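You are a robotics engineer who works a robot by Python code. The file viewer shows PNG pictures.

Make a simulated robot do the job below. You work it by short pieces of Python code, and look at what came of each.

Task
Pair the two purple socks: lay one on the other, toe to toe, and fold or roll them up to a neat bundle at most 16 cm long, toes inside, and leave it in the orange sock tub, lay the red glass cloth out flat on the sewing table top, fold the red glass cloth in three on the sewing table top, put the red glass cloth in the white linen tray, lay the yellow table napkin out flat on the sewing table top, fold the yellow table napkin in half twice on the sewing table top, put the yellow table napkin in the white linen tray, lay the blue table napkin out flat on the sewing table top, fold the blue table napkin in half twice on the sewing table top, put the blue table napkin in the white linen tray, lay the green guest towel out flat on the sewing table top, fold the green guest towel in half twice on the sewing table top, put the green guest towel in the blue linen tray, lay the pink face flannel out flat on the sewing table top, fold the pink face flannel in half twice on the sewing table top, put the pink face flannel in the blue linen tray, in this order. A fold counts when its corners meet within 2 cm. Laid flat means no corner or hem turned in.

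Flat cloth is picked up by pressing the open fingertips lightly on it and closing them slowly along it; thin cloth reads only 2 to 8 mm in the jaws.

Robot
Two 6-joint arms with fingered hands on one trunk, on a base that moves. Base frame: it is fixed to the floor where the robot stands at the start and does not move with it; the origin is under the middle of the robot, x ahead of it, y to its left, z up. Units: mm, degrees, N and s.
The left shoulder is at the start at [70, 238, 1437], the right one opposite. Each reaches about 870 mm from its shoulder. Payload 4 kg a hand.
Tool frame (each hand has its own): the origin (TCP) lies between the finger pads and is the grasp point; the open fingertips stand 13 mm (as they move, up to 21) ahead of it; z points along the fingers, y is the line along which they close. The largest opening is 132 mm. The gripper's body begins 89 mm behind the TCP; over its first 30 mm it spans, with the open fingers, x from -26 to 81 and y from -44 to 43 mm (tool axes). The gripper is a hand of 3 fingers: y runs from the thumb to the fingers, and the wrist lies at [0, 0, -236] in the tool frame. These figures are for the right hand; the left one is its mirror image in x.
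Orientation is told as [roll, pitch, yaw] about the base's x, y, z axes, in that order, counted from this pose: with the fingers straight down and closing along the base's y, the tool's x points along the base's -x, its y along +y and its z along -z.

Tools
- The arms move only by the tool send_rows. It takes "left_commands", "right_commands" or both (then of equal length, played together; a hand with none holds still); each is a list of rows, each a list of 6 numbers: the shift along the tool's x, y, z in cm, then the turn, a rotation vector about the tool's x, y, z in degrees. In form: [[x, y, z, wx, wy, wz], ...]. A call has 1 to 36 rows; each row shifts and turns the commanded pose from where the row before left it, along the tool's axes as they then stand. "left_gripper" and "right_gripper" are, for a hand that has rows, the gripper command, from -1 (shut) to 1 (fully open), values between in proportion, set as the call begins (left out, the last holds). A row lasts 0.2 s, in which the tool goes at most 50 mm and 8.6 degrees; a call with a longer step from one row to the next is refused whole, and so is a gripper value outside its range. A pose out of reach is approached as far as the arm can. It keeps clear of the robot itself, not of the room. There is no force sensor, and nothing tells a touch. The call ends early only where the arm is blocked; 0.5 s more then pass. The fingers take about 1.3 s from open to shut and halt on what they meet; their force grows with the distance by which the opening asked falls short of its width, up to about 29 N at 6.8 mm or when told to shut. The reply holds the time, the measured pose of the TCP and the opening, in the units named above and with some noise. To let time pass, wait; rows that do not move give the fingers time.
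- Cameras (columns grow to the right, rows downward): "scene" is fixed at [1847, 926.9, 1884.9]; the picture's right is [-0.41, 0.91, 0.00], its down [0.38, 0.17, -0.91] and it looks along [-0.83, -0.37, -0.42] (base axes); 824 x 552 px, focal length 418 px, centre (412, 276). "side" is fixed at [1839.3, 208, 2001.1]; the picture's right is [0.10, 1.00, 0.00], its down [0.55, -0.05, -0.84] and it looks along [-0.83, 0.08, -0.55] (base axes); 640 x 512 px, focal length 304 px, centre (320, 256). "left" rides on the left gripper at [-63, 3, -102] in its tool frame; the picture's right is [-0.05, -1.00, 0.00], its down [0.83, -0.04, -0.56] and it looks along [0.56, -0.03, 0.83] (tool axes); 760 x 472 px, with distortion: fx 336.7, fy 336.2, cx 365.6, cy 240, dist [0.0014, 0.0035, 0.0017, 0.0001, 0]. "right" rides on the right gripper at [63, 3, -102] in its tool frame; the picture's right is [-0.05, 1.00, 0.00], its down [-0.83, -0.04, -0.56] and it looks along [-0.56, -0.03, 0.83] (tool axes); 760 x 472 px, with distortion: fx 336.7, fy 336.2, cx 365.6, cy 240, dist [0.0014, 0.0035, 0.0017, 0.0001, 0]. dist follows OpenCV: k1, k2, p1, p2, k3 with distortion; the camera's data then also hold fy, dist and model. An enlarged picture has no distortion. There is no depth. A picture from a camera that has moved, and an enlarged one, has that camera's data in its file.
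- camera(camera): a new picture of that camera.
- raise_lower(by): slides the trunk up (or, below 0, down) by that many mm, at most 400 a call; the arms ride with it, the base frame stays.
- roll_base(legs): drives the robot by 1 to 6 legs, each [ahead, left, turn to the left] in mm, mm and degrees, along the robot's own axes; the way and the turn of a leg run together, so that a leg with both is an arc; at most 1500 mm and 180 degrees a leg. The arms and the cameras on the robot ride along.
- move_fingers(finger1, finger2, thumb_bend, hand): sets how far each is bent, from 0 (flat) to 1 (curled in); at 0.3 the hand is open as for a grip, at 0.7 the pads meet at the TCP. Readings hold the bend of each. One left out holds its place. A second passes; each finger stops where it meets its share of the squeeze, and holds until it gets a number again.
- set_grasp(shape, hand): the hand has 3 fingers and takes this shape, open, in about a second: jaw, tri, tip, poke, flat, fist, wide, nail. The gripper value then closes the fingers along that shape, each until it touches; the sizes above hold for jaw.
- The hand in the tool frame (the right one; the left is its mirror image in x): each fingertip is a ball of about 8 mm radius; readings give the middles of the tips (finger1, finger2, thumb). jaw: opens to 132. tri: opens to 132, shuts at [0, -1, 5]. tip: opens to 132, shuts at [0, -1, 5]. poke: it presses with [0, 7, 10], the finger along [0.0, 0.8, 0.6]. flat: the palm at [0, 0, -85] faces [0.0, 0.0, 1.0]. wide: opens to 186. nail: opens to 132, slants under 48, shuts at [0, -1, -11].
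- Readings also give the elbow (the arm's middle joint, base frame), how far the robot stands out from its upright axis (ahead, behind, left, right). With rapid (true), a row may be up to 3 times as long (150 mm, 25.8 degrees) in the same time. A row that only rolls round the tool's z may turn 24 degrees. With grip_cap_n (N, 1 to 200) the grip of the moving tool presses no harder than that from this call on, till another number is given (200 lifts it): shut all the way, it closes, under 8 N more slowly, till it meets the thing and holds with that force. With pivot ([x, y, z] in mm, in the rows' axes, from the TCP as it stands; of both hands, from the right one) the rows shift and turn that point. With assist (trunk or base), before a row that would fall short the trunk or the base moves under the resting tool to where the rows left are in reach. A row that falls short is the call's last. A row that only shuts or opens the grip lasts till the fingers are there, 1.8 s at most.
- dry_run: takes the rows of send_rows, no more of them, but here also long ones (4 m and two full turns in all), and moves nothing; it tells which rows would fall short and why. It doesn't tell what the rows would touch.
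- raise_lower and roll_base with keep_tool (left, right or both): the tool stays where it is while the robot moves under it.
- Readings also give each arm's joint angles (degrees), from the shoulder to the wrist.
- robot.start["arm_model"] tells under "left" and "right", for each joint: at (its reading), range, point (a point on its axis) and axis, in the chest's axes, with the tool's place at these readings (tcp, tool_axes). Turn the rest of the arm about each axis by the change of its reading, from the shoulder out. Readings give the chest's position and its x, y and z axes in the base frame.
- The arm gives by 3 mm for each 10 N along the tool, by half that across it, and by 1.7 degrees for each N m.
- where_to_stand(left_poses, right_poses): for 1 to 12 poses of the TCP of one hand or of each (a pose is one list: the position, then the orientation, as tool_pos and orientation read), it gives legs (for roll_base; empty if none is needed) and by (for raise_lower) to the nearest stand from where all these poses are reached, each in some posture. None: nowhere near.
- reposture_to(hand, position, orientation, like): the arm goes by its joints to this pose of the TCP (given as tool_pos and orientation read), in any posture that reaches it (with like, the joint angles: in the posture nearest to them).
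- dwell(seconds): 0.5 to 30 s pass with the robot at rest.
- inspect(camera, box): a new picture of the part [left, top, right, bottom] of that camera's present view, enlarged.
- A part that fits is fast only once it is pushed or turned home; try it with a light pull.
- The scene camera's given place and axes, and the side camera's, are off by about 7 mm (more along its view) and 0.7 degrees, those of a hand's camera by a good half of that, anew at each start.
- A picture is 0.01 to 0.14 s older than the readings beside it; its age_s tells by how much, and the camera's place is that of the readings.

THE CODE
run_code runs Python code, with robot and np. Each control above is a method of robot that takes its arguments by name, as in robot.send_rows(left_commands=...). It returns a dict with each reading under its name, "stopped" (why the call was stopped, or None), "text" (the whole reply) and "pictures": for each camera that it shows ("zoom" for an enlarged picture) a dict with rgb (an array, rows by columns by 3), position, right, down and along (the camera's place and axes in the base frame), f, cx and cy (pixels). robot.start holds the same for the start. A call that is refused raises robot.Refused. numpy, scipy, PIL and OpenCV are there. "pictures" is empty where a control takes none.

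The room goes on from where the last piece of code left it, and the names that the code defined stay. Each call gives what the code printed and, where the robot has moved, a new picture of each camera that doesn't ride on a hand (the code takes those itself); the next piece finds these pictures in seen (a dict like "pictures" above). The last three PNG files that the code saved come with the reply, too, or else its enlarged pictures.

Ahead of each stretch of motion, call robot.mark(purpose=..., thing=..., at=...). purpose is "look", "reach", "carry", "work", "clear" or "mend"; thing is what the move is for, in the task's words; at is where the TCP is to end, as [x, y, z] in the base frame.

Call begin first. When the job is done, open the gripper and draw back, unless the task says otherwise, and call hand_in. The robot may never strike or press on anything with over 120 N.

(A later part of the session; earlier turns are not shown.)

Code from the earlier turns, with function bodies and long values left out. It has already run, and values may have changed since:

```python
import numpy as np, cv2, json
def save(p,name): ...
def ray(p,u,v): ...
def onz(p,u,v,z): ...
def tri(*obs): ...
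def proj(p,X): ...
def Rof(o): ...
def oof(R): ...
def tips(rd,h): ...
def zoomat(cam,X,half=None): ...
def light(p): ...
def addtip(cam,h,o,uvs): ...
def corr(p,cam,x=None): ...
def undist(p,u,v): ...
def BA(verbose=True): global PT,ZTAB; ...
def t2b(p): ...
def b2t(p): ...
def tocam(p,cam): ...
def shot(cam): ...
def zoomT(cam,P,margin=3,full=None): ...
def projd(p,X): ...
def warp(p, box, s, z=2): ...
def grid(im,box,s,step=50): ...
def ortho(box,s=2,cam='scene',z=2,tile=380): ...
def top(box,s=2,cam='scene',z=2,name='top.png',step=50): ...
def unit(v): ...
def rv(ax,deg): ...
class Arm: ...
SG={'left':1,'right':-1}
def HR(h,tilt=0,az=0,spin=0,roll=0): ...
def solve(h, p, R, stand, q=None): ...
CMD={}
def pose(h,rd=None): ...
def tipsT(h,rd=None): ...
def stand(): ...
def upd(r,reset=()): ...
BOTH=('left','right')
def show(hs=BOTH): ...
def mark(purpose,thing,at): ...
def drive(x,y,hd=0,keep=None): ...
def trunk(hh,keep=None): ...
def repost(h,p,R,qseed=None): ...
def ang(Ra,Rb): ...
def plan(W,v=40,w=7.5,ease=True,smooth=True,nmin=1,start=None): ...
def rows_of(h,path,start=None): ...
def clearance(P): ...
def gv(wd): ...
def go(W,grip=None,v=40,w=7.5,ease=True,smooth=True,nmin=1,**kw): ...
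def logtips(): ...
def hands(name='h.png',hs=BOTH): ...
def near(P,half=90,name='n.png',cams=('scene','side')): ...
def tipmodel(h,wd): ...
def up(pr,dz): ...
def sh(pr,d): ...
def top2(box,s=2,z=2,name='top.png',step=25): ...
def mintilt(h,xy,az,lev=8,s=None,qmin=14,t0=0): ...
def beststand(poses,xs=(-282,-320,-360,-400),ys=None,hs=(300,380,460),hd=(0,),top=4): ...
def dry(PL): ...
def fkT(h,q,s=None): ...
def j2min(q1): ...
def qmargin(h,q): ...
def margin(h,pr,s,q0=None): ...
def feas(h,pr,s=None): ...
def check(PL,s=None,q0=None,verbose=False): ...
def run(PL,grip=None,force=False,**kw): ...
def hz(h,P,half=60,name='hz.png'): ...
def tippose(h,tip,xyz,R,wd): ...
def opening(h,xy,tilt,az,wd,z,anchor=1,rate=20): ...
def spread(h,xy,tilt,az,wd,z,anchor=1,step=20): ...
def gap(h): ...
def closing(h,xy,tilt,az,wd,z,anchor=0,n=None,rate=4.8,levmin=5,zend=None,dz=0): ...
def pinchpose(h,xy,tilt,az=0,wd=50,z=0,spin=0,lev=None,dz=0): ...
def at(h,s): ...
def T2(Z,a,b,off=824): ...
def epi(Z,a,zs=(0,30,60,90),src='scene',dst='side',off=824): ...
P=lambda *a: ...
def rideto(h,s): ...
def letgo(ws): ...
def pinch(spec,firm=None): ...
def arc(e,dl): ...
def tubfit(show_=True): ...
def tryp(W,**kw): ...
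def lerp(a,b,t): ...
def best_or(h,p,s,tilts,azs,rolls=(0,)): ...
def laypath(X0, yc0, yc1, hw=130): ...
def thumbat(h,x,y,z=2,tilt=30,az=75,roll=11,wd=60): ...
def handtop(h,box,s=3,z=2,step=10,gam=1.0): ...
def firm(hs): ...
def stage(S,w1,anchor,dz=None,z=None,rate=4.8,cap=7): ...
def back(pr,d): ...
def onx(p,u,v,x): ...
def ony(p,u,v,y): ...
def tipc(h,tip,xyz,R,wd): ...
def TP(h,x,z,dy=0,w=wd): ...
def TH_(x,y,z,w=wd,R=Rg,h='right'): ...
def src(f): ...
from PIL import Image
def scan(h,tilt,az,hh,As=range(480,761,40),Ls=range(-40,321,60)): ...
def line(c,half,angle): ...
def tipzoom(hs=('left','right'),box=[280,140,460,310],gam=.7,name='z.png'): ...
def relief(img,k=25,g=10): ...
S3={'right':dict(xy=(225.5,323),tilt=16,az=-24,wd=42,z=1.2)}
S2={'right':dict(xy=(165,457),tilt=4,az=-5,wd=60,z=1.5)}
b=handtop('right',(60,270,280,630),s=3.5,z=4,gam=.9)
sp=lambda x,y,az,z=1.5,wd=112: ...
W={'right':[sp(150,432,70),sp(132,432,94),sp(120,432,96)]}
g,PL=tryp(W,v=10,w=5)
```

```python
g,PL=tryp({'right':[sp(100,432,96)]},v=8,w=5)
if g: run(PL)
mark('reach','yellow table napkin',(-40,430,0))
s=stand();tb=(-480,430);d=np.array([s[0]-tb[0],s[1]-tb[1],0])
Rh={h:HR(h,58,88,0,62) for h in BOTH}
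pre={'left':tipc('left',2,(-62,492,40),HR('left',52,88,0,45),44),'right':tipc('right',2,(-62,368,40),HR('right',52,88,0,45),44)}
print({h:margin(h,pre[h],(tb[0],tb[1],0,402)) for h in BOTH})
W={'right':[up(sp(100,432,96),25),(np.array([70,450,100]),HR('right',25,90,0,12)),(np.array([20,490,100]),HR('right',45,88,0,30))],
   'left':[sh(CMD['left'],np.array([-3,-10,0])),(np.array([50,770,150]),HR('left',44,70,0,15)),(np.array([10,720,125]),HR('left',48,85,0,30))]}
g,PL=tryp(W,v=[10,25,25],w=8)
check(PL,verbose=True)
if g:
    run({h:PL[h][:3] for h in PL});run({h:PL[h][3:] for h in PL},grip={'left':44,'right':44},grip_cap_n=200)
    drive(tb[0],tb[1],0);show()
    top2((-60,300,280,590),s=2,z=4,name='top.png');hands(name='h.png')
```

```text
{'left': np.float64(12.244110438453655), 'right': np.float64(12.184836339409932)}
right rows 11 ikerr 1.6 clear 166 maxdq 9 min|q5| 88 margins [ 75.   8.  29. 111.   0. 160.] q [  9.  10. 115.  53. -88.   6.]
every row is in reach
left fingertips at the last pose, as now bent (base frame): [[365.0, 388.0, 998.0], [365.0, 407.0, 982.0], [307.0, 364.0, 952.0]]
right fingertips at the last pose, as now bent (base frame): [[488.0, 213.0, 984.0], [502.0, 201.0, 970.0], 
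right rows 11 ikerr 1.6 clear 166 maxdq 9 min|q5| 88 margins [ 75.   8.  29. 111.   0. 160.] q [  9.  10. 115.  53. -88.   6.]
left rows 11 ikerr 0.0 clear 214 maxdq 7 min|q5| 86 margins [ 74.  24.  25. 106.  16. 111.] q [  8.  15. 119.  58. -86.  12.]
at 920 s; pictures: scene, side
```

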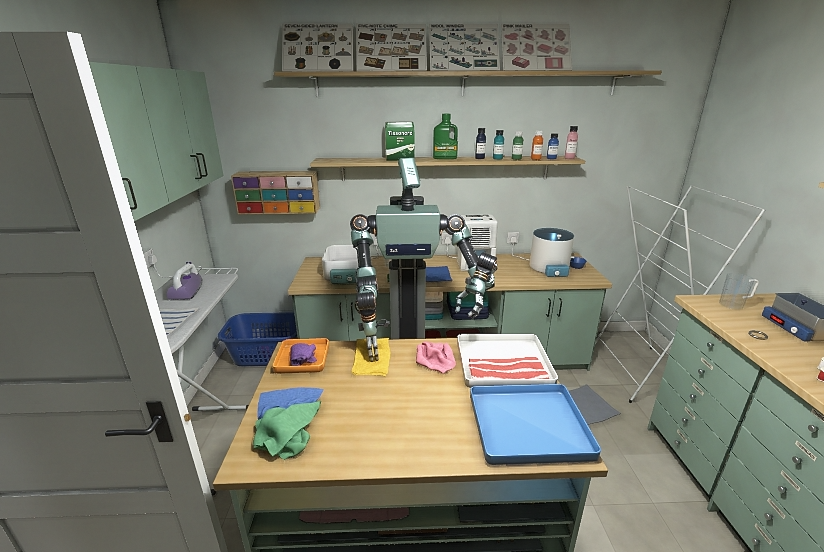

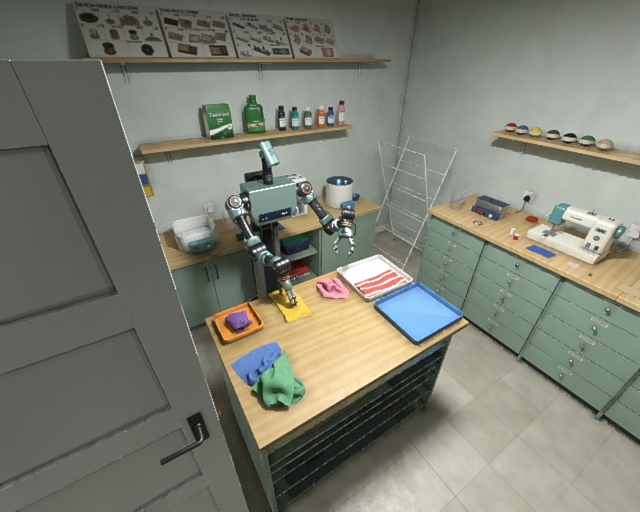

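```python
W={'right':[(sp(100,432,96)[0]+np.array([0,0,25]),HR('right',9,94,0,4)),(np.array([70,450,95]),HR('right',30,90,0,18)),(np.array([20,490,100]),HR('right',45,88,0,30))],
   'left':[sh(CMD['left'],np.array([-3,-10,0])),(np.array([50,770,150]),HR('left',44,70,0,15)),(np.array([10,720,125]),HR('left',48,85,0,30))]}
g,PL=tryp(W,v=[12,25,25],w=8)
check(PL,verbose=True)
if g:
    run({h:PL[h][:3] for h in PL});run({h:PL[h][3:] for h in PL},grip={'left':44,'right':44},grip_cap_n=200)
    drive(tb[0],tb[1],0);show()
    top2((-60,300,280,590),s=2,z=4,name='top.png');hands(name='h.png')
```

```text
right rows 10 ikerr 0.0 clear 166 maxdq 9 min|q5| 88 margins [ 75.   9.  29. 111.   4. 162.] q [  9.  10. 115.  53. -88.   6.]
left rows 10 ikerr 0.0 clear 214 maxdq 8 min|q5| 86 margins [ 74.  24.  25. 106.  16. 112.] q [  8.  15. 119.  58. -86.  12.]
left tcp [ 28.7 555.5 124.7] err [0. 0. 0.] ang 0.0 w 42.4 tipz [135.7 121.4  98.7] q [  8.  16. 120.  59. -86.  13.]
right tcp [ 38.2 322.5 100. ] err [0. 0. 0.] ang 0.0 w 43.9 tipz [111.2  96.3  74. ] q [  9.  10. 115.  53. -88.   7.]
stand [-476.   431.5    0.   403.1] t 926.1
at 926 s; pictures: scene, side, top.png, h.png
```

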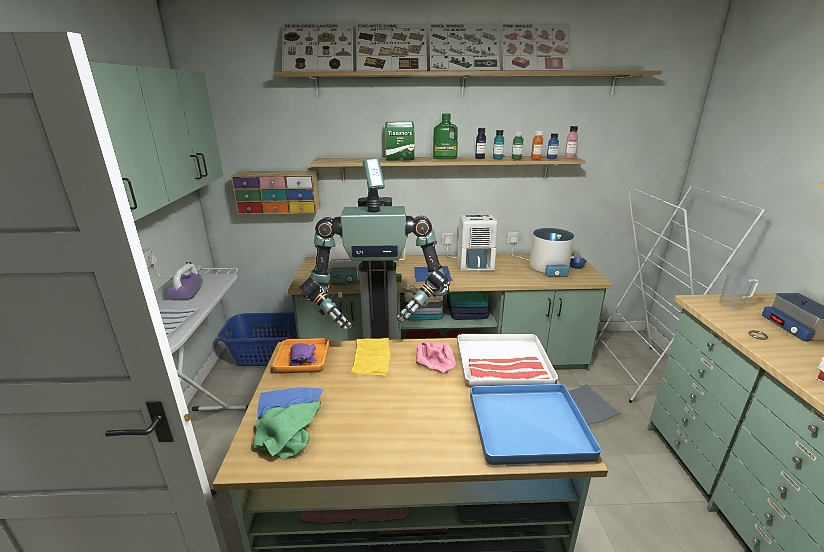

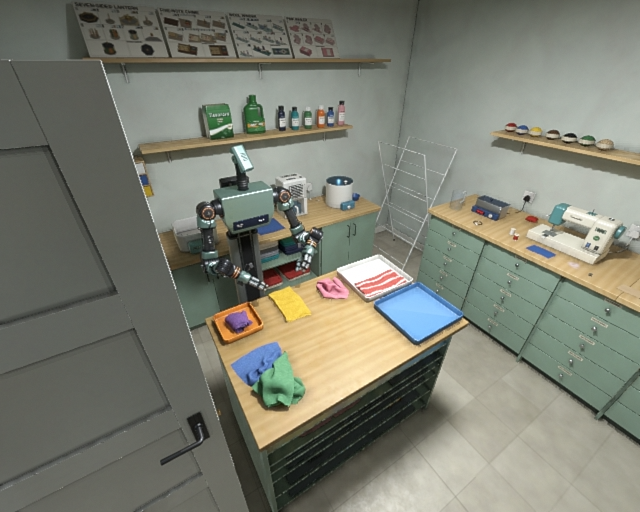

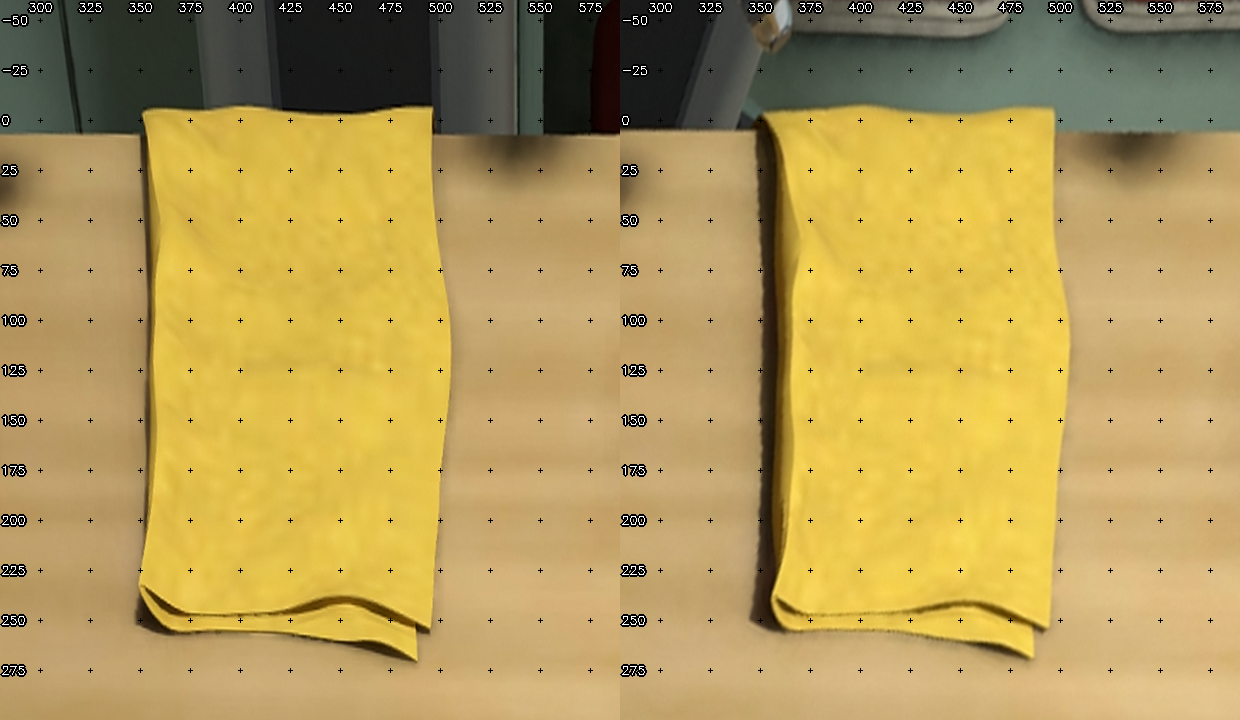

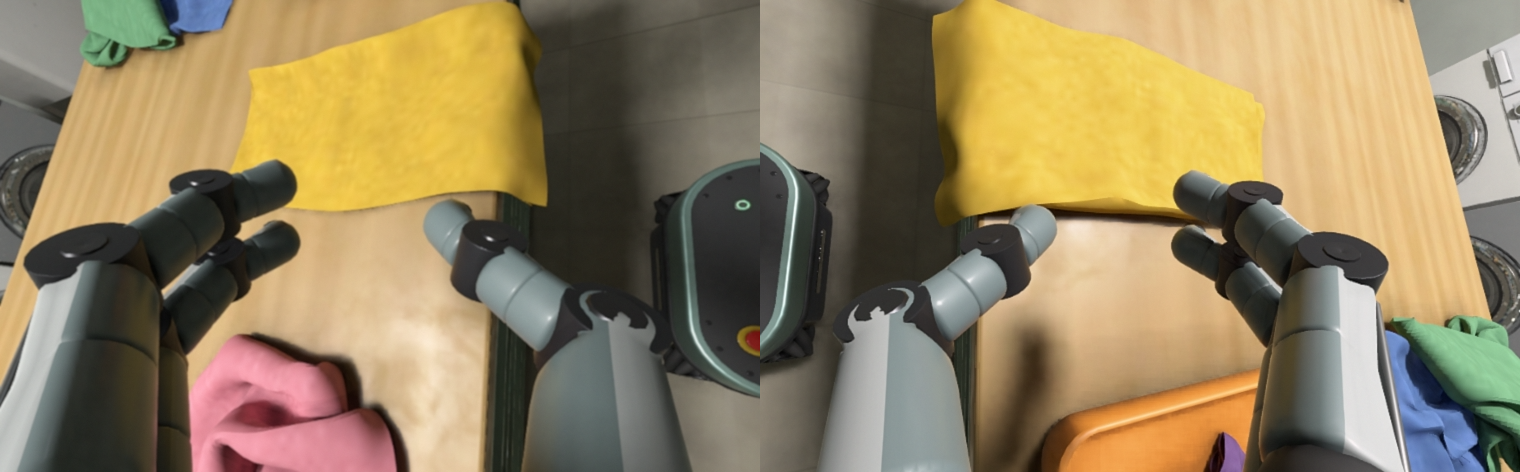

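```python
Y={'left':480,'right':374}
W={h:[tipc(h,2,(-55,Y[h]+SG[h]*22,25),HR(h,54,88,0,50),72),tipc(h,2,(-62,Y[h]+SG[h]*8,-18),Rh[h],72),tipc(h,2,(-45,Y[h]+SG[h]*3,-45),Rh[h],72)] for h in BOTH}
g,PL=tryp(W,v=[25,20,14],w=8)
check(PL,verbose=True)
if g:
    run(PL,grip={'left':72,'right':72},grip_cap_n=200);show();print(tipsT('left'),tipsT('right'))
    P_=hands(name='h.png');tipzoom(box=[230,60,530,330],gam=.7)
```

```text
left rows 10 ikerr 0.0 clear 98 maxdq 12 min|q5| 59 margins [ 48.  13.  22.  87.  32. 115.] q [-14.   3. 104.  77. -59. -57.]
right rows 10 ikerr 0.0 clear 98 maxdq 13 min|q5| 59 margins [ 48.  14.  23.  86.  29. 115.] q [-14.   5. 104.  78. -59. -57.]
left tcp [-28.  484.2  -3.5] err [-2.1 -3.   0.7] ang 0.4 w 71.0 tipz [ 30.2  20.5 -51.1] q [-15.   3. 104.  76. -60. -58.]
right tcp [-26.2 365.9  -3.6] err [-0.2 -1.   0.6] ang 0.4 w 71.1 tipz [ 30.2  20.9 -52.5] q [-14.   5. 104.  78. -59. -57.]
stand [-477.   431.1    0.   402.4] t 928.6
[[-14.5 474.   38.2]
 [  3.3 486.9  28.5]
 [-47.2 479.8 -43.1]] [[-12.  376.5  38.2]
 [  6.4 362.7  28.9]
 [-45.3 370.5 -44.5]]
at 929 s; pictures: scene, side, h.png, z.png
```

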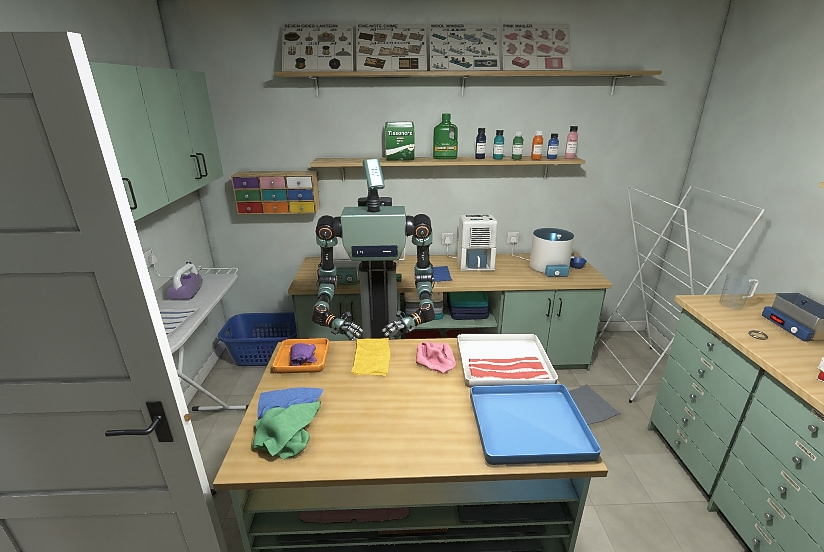

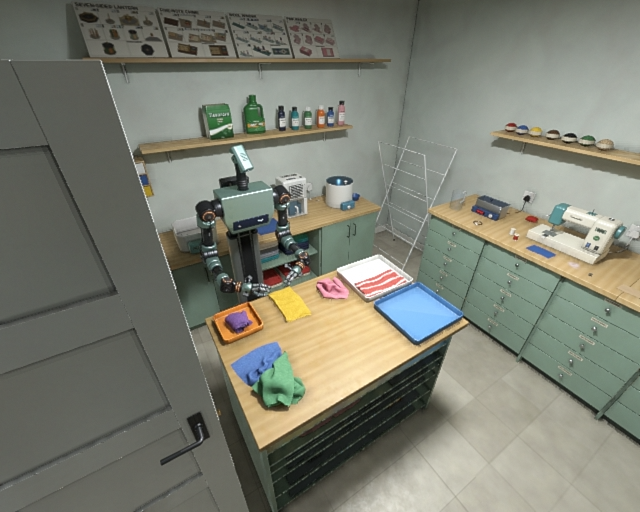

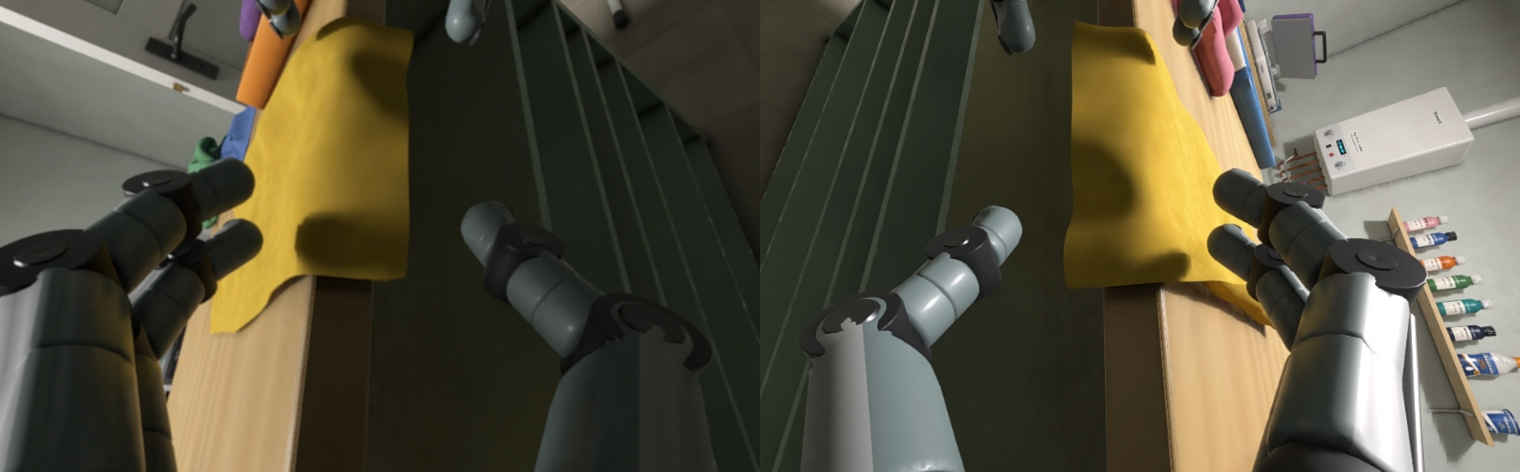

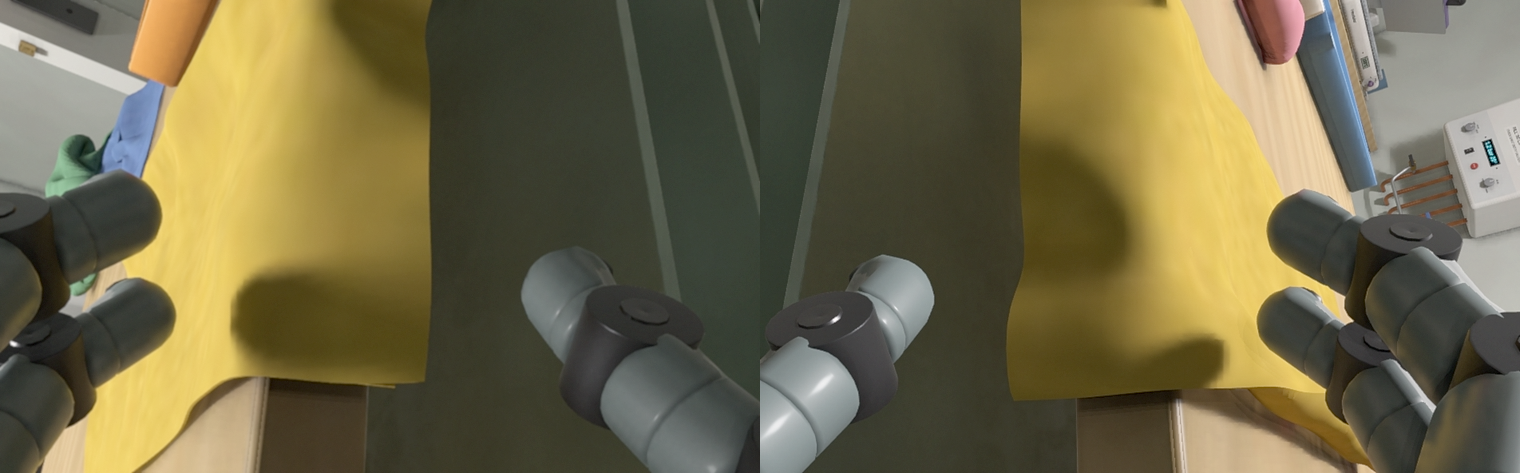

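```python
print('hem corner T',tri((P_['left'],406,277),(P_['right'],312,21)))
print('fold corner',tri((P_['right'],306,287),(P_['left'],412,30)))
r=robot.inspect(camera='left',box=[340,240,440,310]);Pz=tocam(r['pictures']['zoom'],'left')
Image.fromarray((255*(Pz['rgb']/255.)**.5).astype('uint8')).save('z.png')
for y in (485,490,495): print(y,ony(P_['left'],390,281,y).round(1))
```

```text
hem corner T (array([-29.8, 495.5, -23.5]), [0.7, 0.7])
fold corner (array([-22.2, 350.6, -31.4]), [0.5, 0.5])
485 [  8.3 485.  -41.5]
490 [ -5.9 490.  -32. ]
495 [-20.2 495.  -22.4]
at 929 s; pictures: z.png
```

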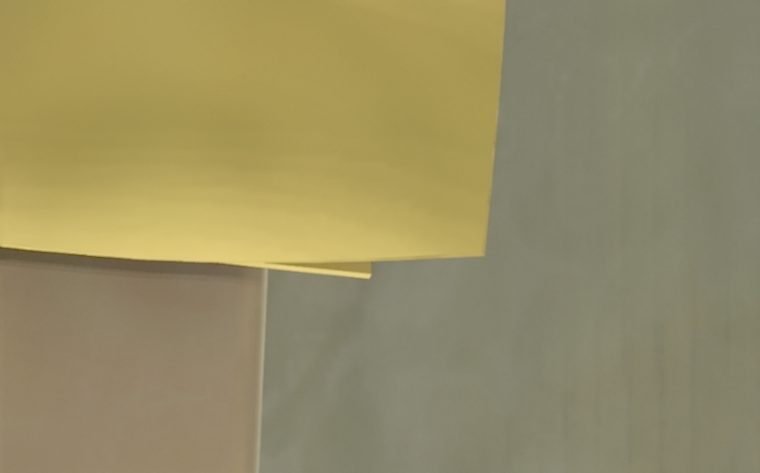

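```python
Y={'left':479,'right':368}
W={h:[tipc(h,2,(x,Y[h],z),Rh[h],72) for x,z in [(-24,-50),(-9,-44),(-10,-28),(-14,-14),(-17,-5)]] for h in BOTH}
g,PL=tryp(W,v=10,w=8)
if g:
    run(PL);print(tipsT('left'),tipsT('right'));tipzoom(box=[230,100,530,330],gam=.7,name='z0.png')
    Z=near([(-10,425,0)],85,'y0.png')
```

```text
[[ 13.1 471.6  78.6]
 [ 30.8 484.6  69. ]
 [-19.7 477.7  -2.6]] [[ 17.9 375.4  77.8]
 [ 36.3 361.5  68.6]
 [-14.9 369.5  -5.2]]
at 931 s; pictures: scene, side, z0.png, y0.png
```

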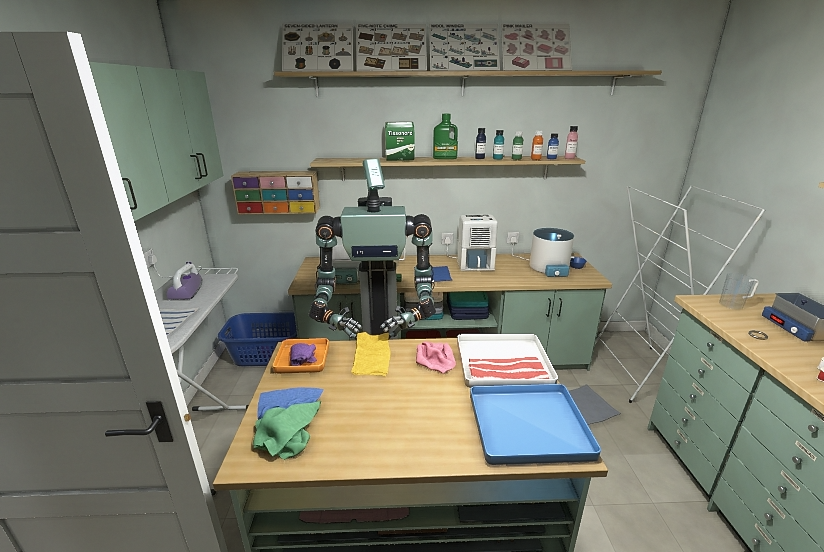

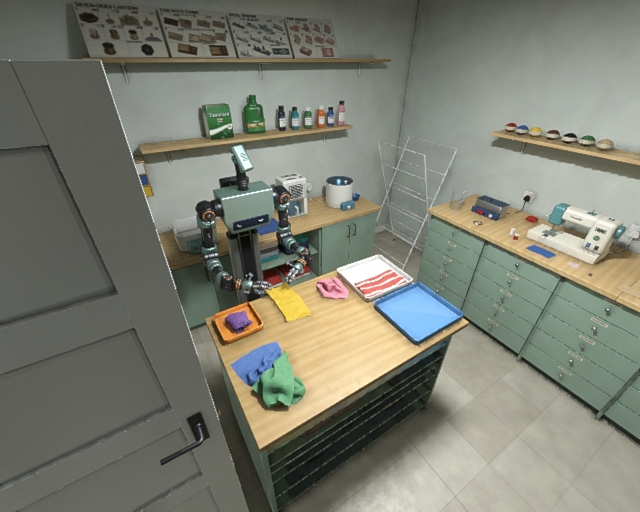

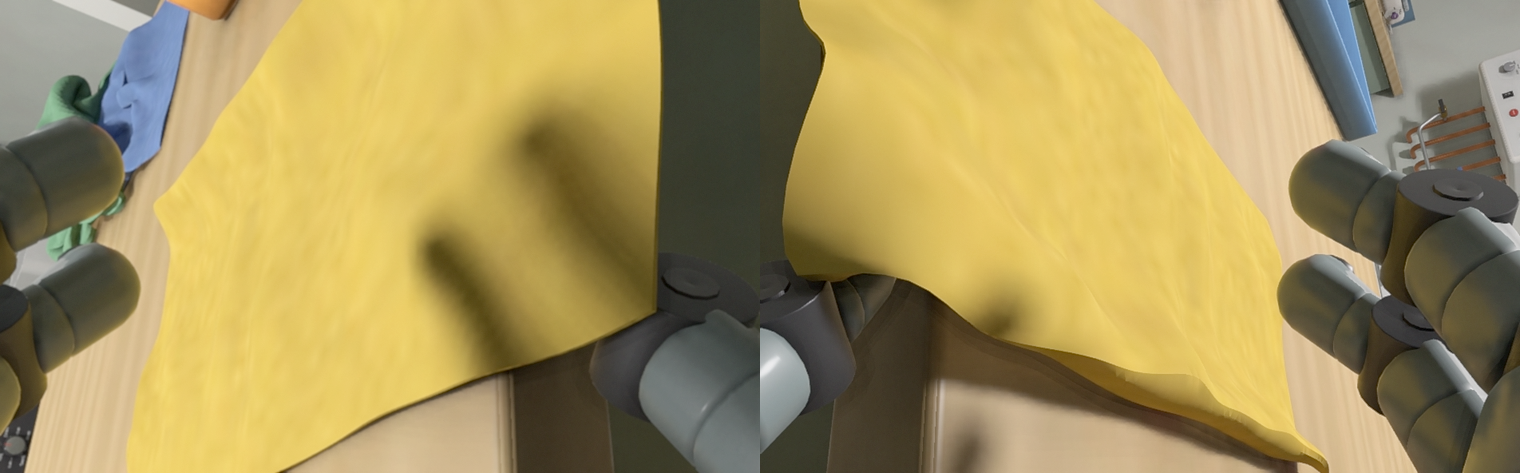

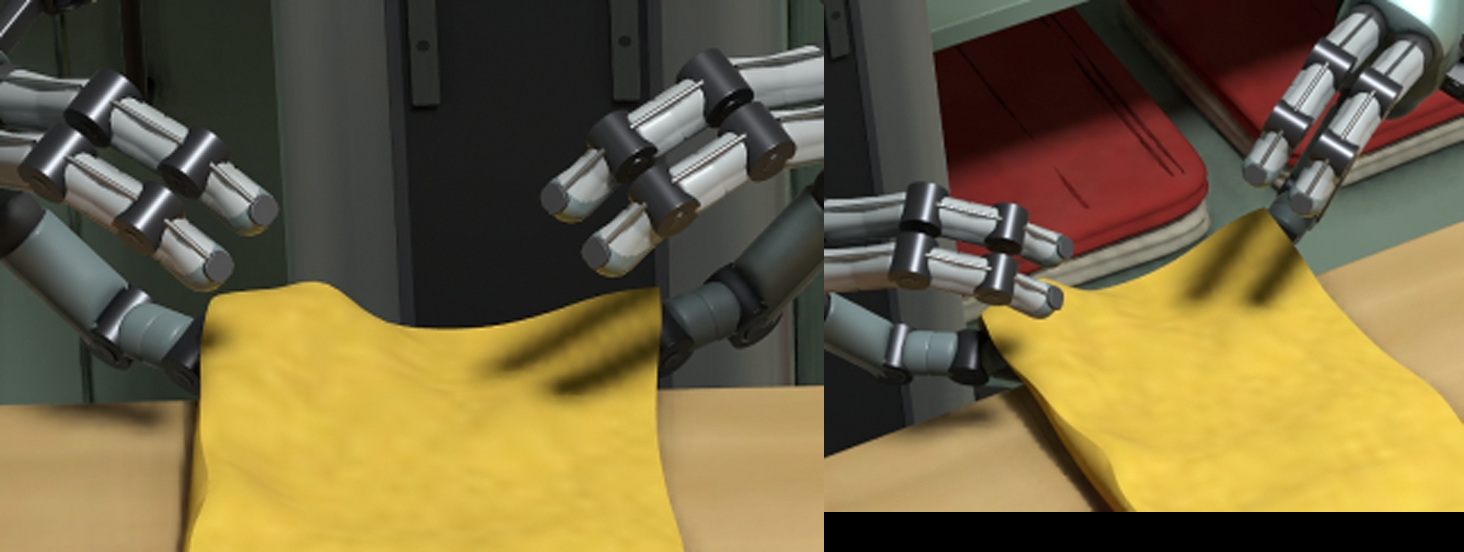

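```python
T0={h:np.array([-17.,Y[h],-3]) for h in BOTH}
run({h:[tipc(h,2,T0[h]+np.array([0,0,i*1.0]),Rh[h],w) for i,w in enumerate((52,32,14,5,4))] for h in BOTH},grip={'left':0,'right':0},grip_cap_n=200)
print(gap('left'),gap('right'));show();print(tipsT('left'),tipsT('right'))
tipzoom(box=[230,100,530,330],gam=.7);top2((-60,300,280,590),s=2,z=4,name='top.png')
```

```text
[52.2 51.4] [54.3 54.3]
left tcp [-15.1 479.6  12. ] err [-1.2 -3.   0.3] ang 0.2 w 33.5 tipz [ 30.5  19.8 -20.2] q [-13.   2. 106.  74. -61. -54.]
right tcp [-14.7 363.4  13.5] err [-0.8 -1.   1.8] ang 0.1 w 36.9 tipz [ 33.2  23.6 -19.2] q [-12.   6. 106.  77. -60. -54.]
stand [-476.7  431.     0.   402.4] t 932.3
[[ -9.2 468.9  38.5]
 [  8.8 481.3  27.8]
 [-25.4 476.2 -12.2]] [[ -8.1 373.6  41.2]
 [  9.4 360.3  31.6]
 [-25.6 367.3 -11.2]]
at 934 s; pictures: scene, side, z.png, top.png
```

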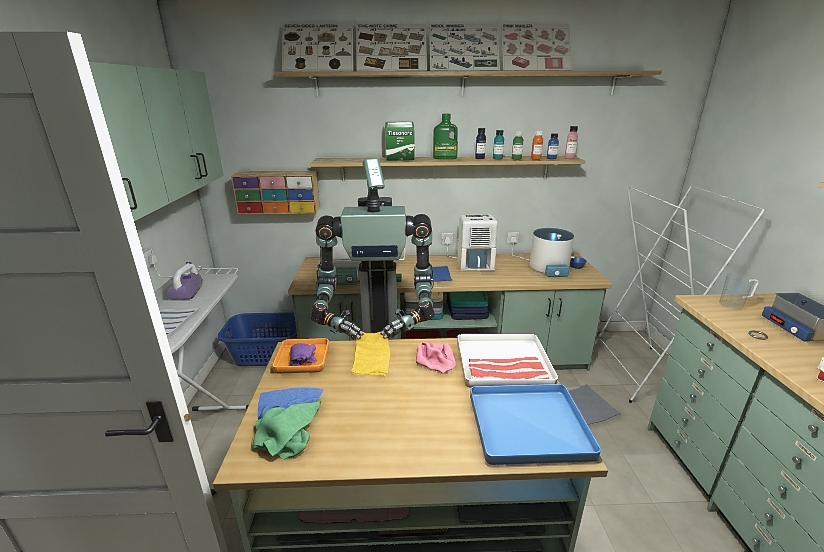

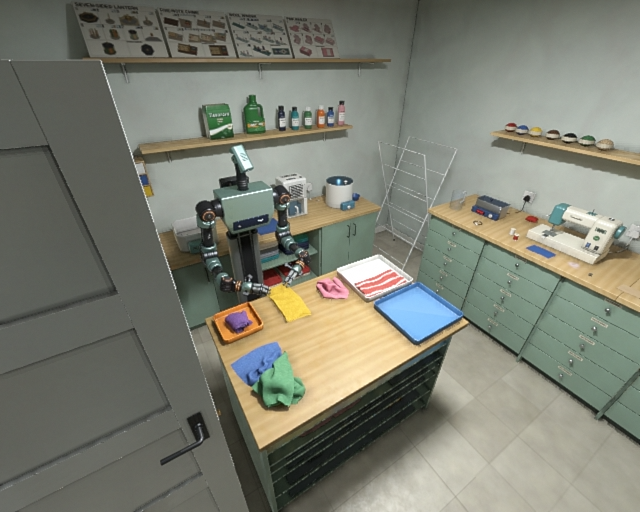

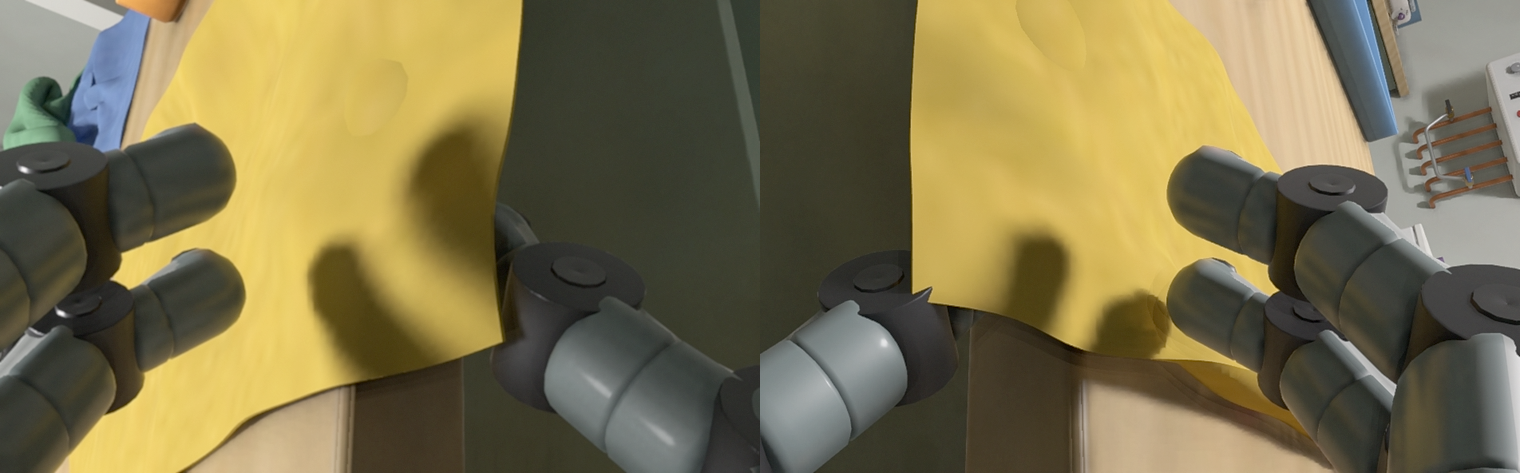

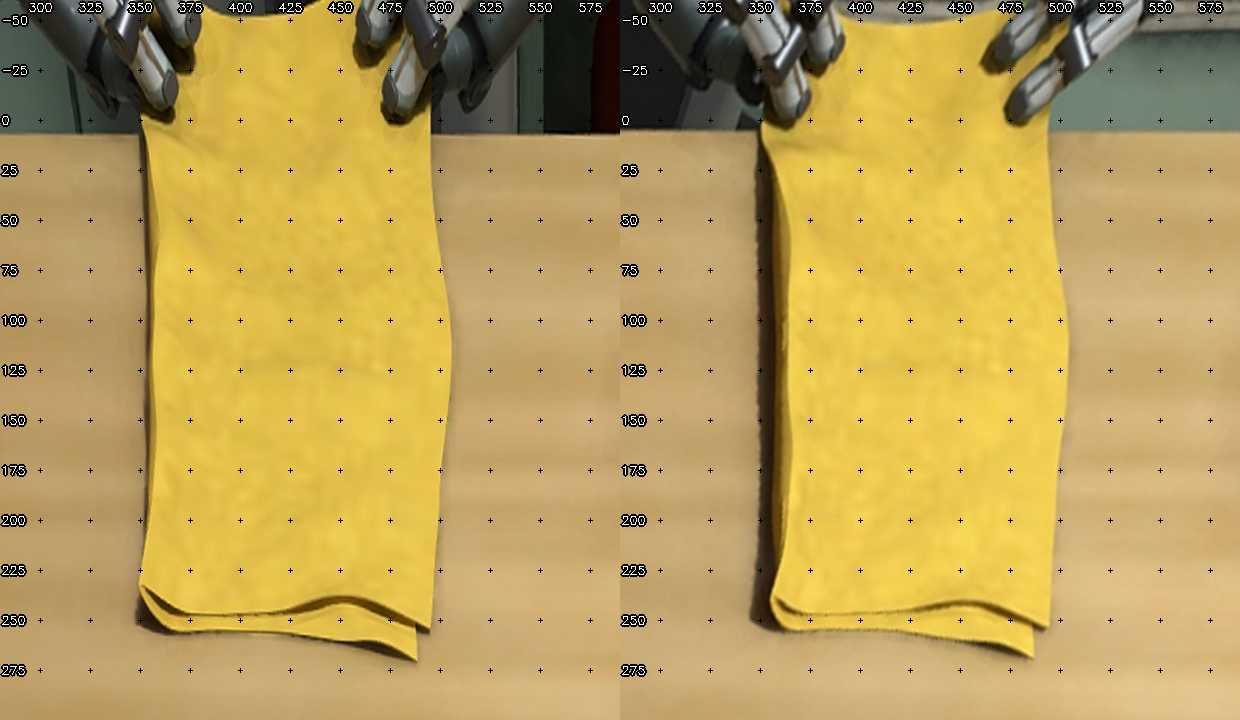

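```python
run({h:[CMD[h]]*3 for h in BOTH})
print(gap('left'),gap('right'));show();print(tipsT('left'),tipsT('right'))
tipzoom(box=[230,100,530,330],gam=.7);Z=near([(-10,425,10)],85,'y0.png')
```

```text
[12.8 14.4] [13.3 15.7]
left tcp [-14.7 480.5  14.7] err [-0.8 -2.1  3. ] ang 0.4 w 0.0 tipz [16.6  8.1  0.5] q [-13.   2. 106.  74. -61. -54.]
right tcp [-15.  363.3  14. ] err [-1.2 -1.1  2.3] ang 0.4 w 0.2 tipz [14.   6.9 -2. ] q [-12.   6. 106.  77. -60. -54.]
stand [-477.5  431.1    0.   402.5] t 935.3
[[-17.4 468.8  24.6]
 [  1.8 481.   16.1]
 [-14.4 476.1   8.5]] [[-18.2 374.5  22. ]
 [  0.  362.7  14.9]
 [-16.6 368.3   6. ]]
at 935 s; pictures: scene, side, z.png, y0.png
```

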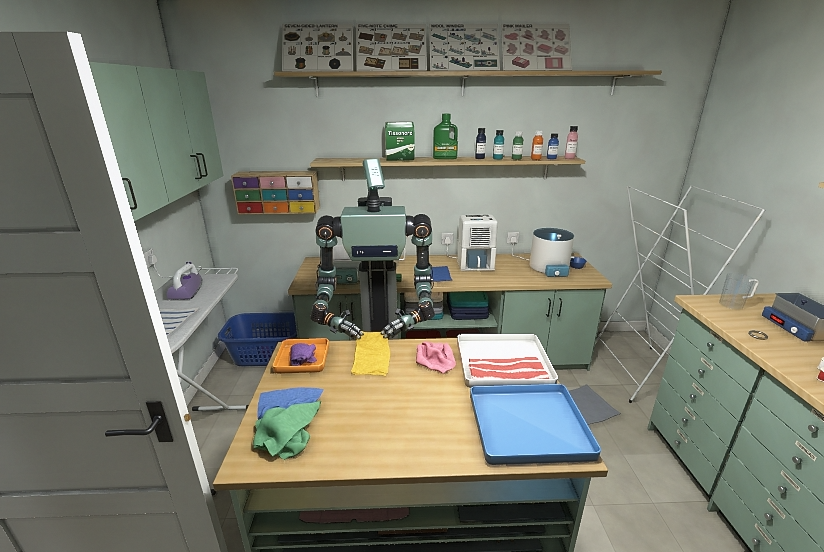

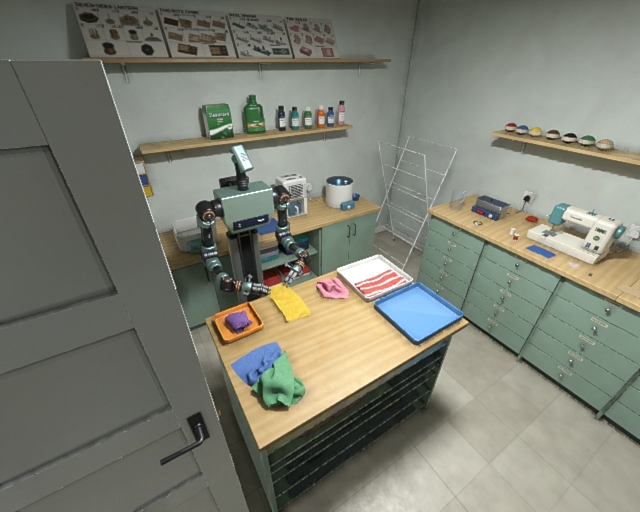

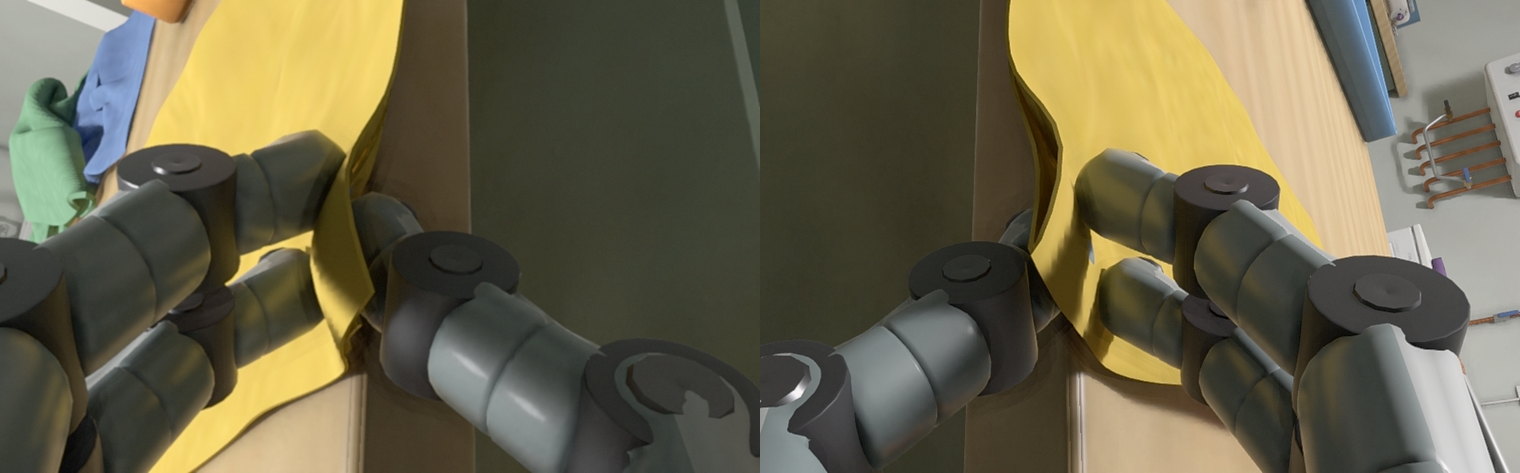

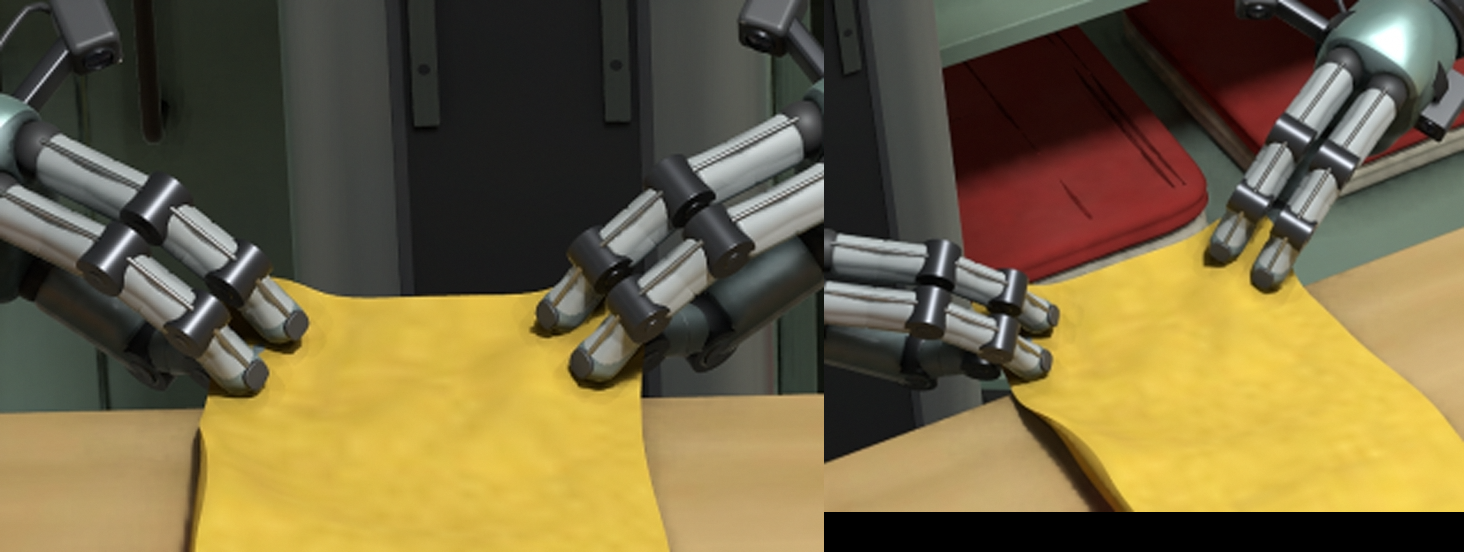

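```python
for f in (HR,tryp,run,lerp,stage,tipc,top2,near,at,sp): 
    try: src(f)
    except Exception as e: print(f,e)
show(BOTH); print(stand())
top2((-60,420,260,620),2,0,'a.png')
```

```text
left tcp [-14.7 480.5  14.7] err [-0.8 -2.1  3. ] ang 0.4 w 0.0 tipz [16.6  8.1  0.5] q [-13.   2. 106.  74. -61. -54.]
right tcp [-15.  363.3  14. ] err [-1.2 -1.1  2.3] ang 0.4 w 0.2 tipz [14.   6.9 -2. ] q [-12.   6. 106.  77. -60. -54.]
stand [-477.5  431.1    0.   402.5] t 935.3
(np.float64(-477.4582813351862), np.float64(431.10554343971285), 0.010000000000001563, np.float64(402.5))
at 935 s; pictures: a.png
```

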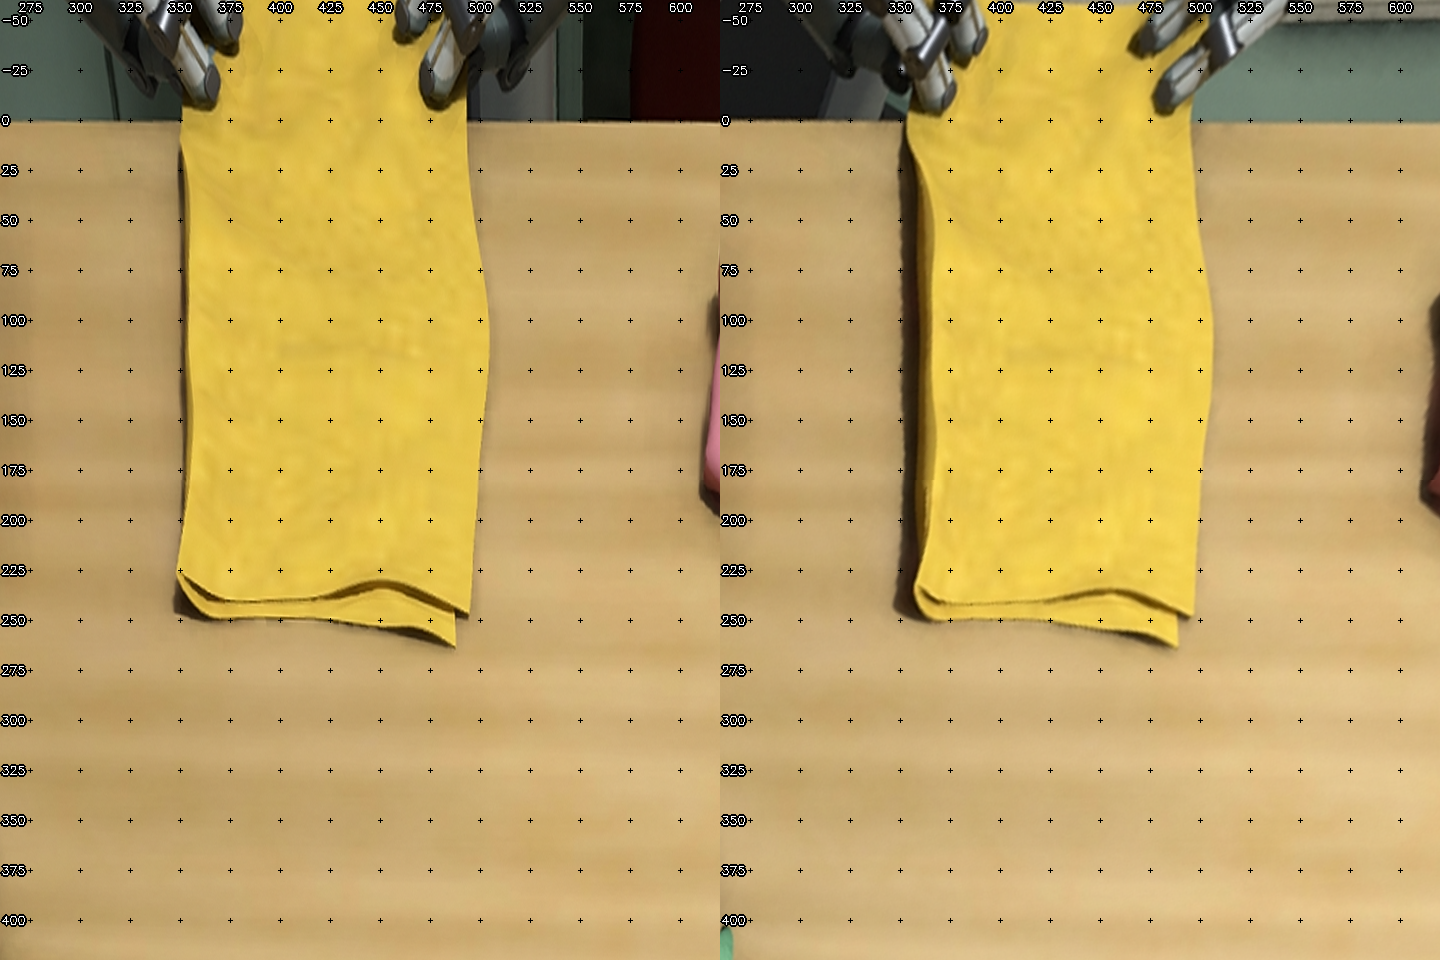

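```python
Y={'left':481.,'right':363.}
arc=[((3,55),(58,85,0,42)),((42,98),(59,80,-2,18)),((92,116),(60,76,-4,0)),((135,102),(57,66,-20,0)),((163,74),(54,58,-32,0)),((180,48),(51,51,-42,0))]
W={h:[(np.array([x,Y[h],z]),HR(h,*o)) for (x,z),o in arc] for h in BOTH}
g,PL=tryp(W,v=22,w=7.5);check(PL,verbose=True);print(g,len(PL['left']))
for h in BOTH:
    print([round(margin(h,(np.array([x,Y[h],30.]),HR(h,50,48,-48)),stand()),1) for x in (190,205,220)])
near([[-20,420,0],[260,420,0]],110)
```

```text
left rows 18 ikerr 0.0 clear 99 maxdq 13 min|q5| 62 margins [55.  5. 32. 94. 24. 90.] q [ 26.  -6.  82.  32. -73.  82.]
right rows 18 ikerr 0.0 clear 99 maxdq 13 min|q5| 61 margins [55.  8. 32. 91. 24. 90.] q [ 26.  -4.  82.  35. -74.  82.]
True 18
[np.float64(8.8), np.float64(10.9), np.float64(13.3)]
[np.float64(13.3), np.float64(15.1), np.float64(17.3)]
at 935 s; pictures: scene, side, n.png
```

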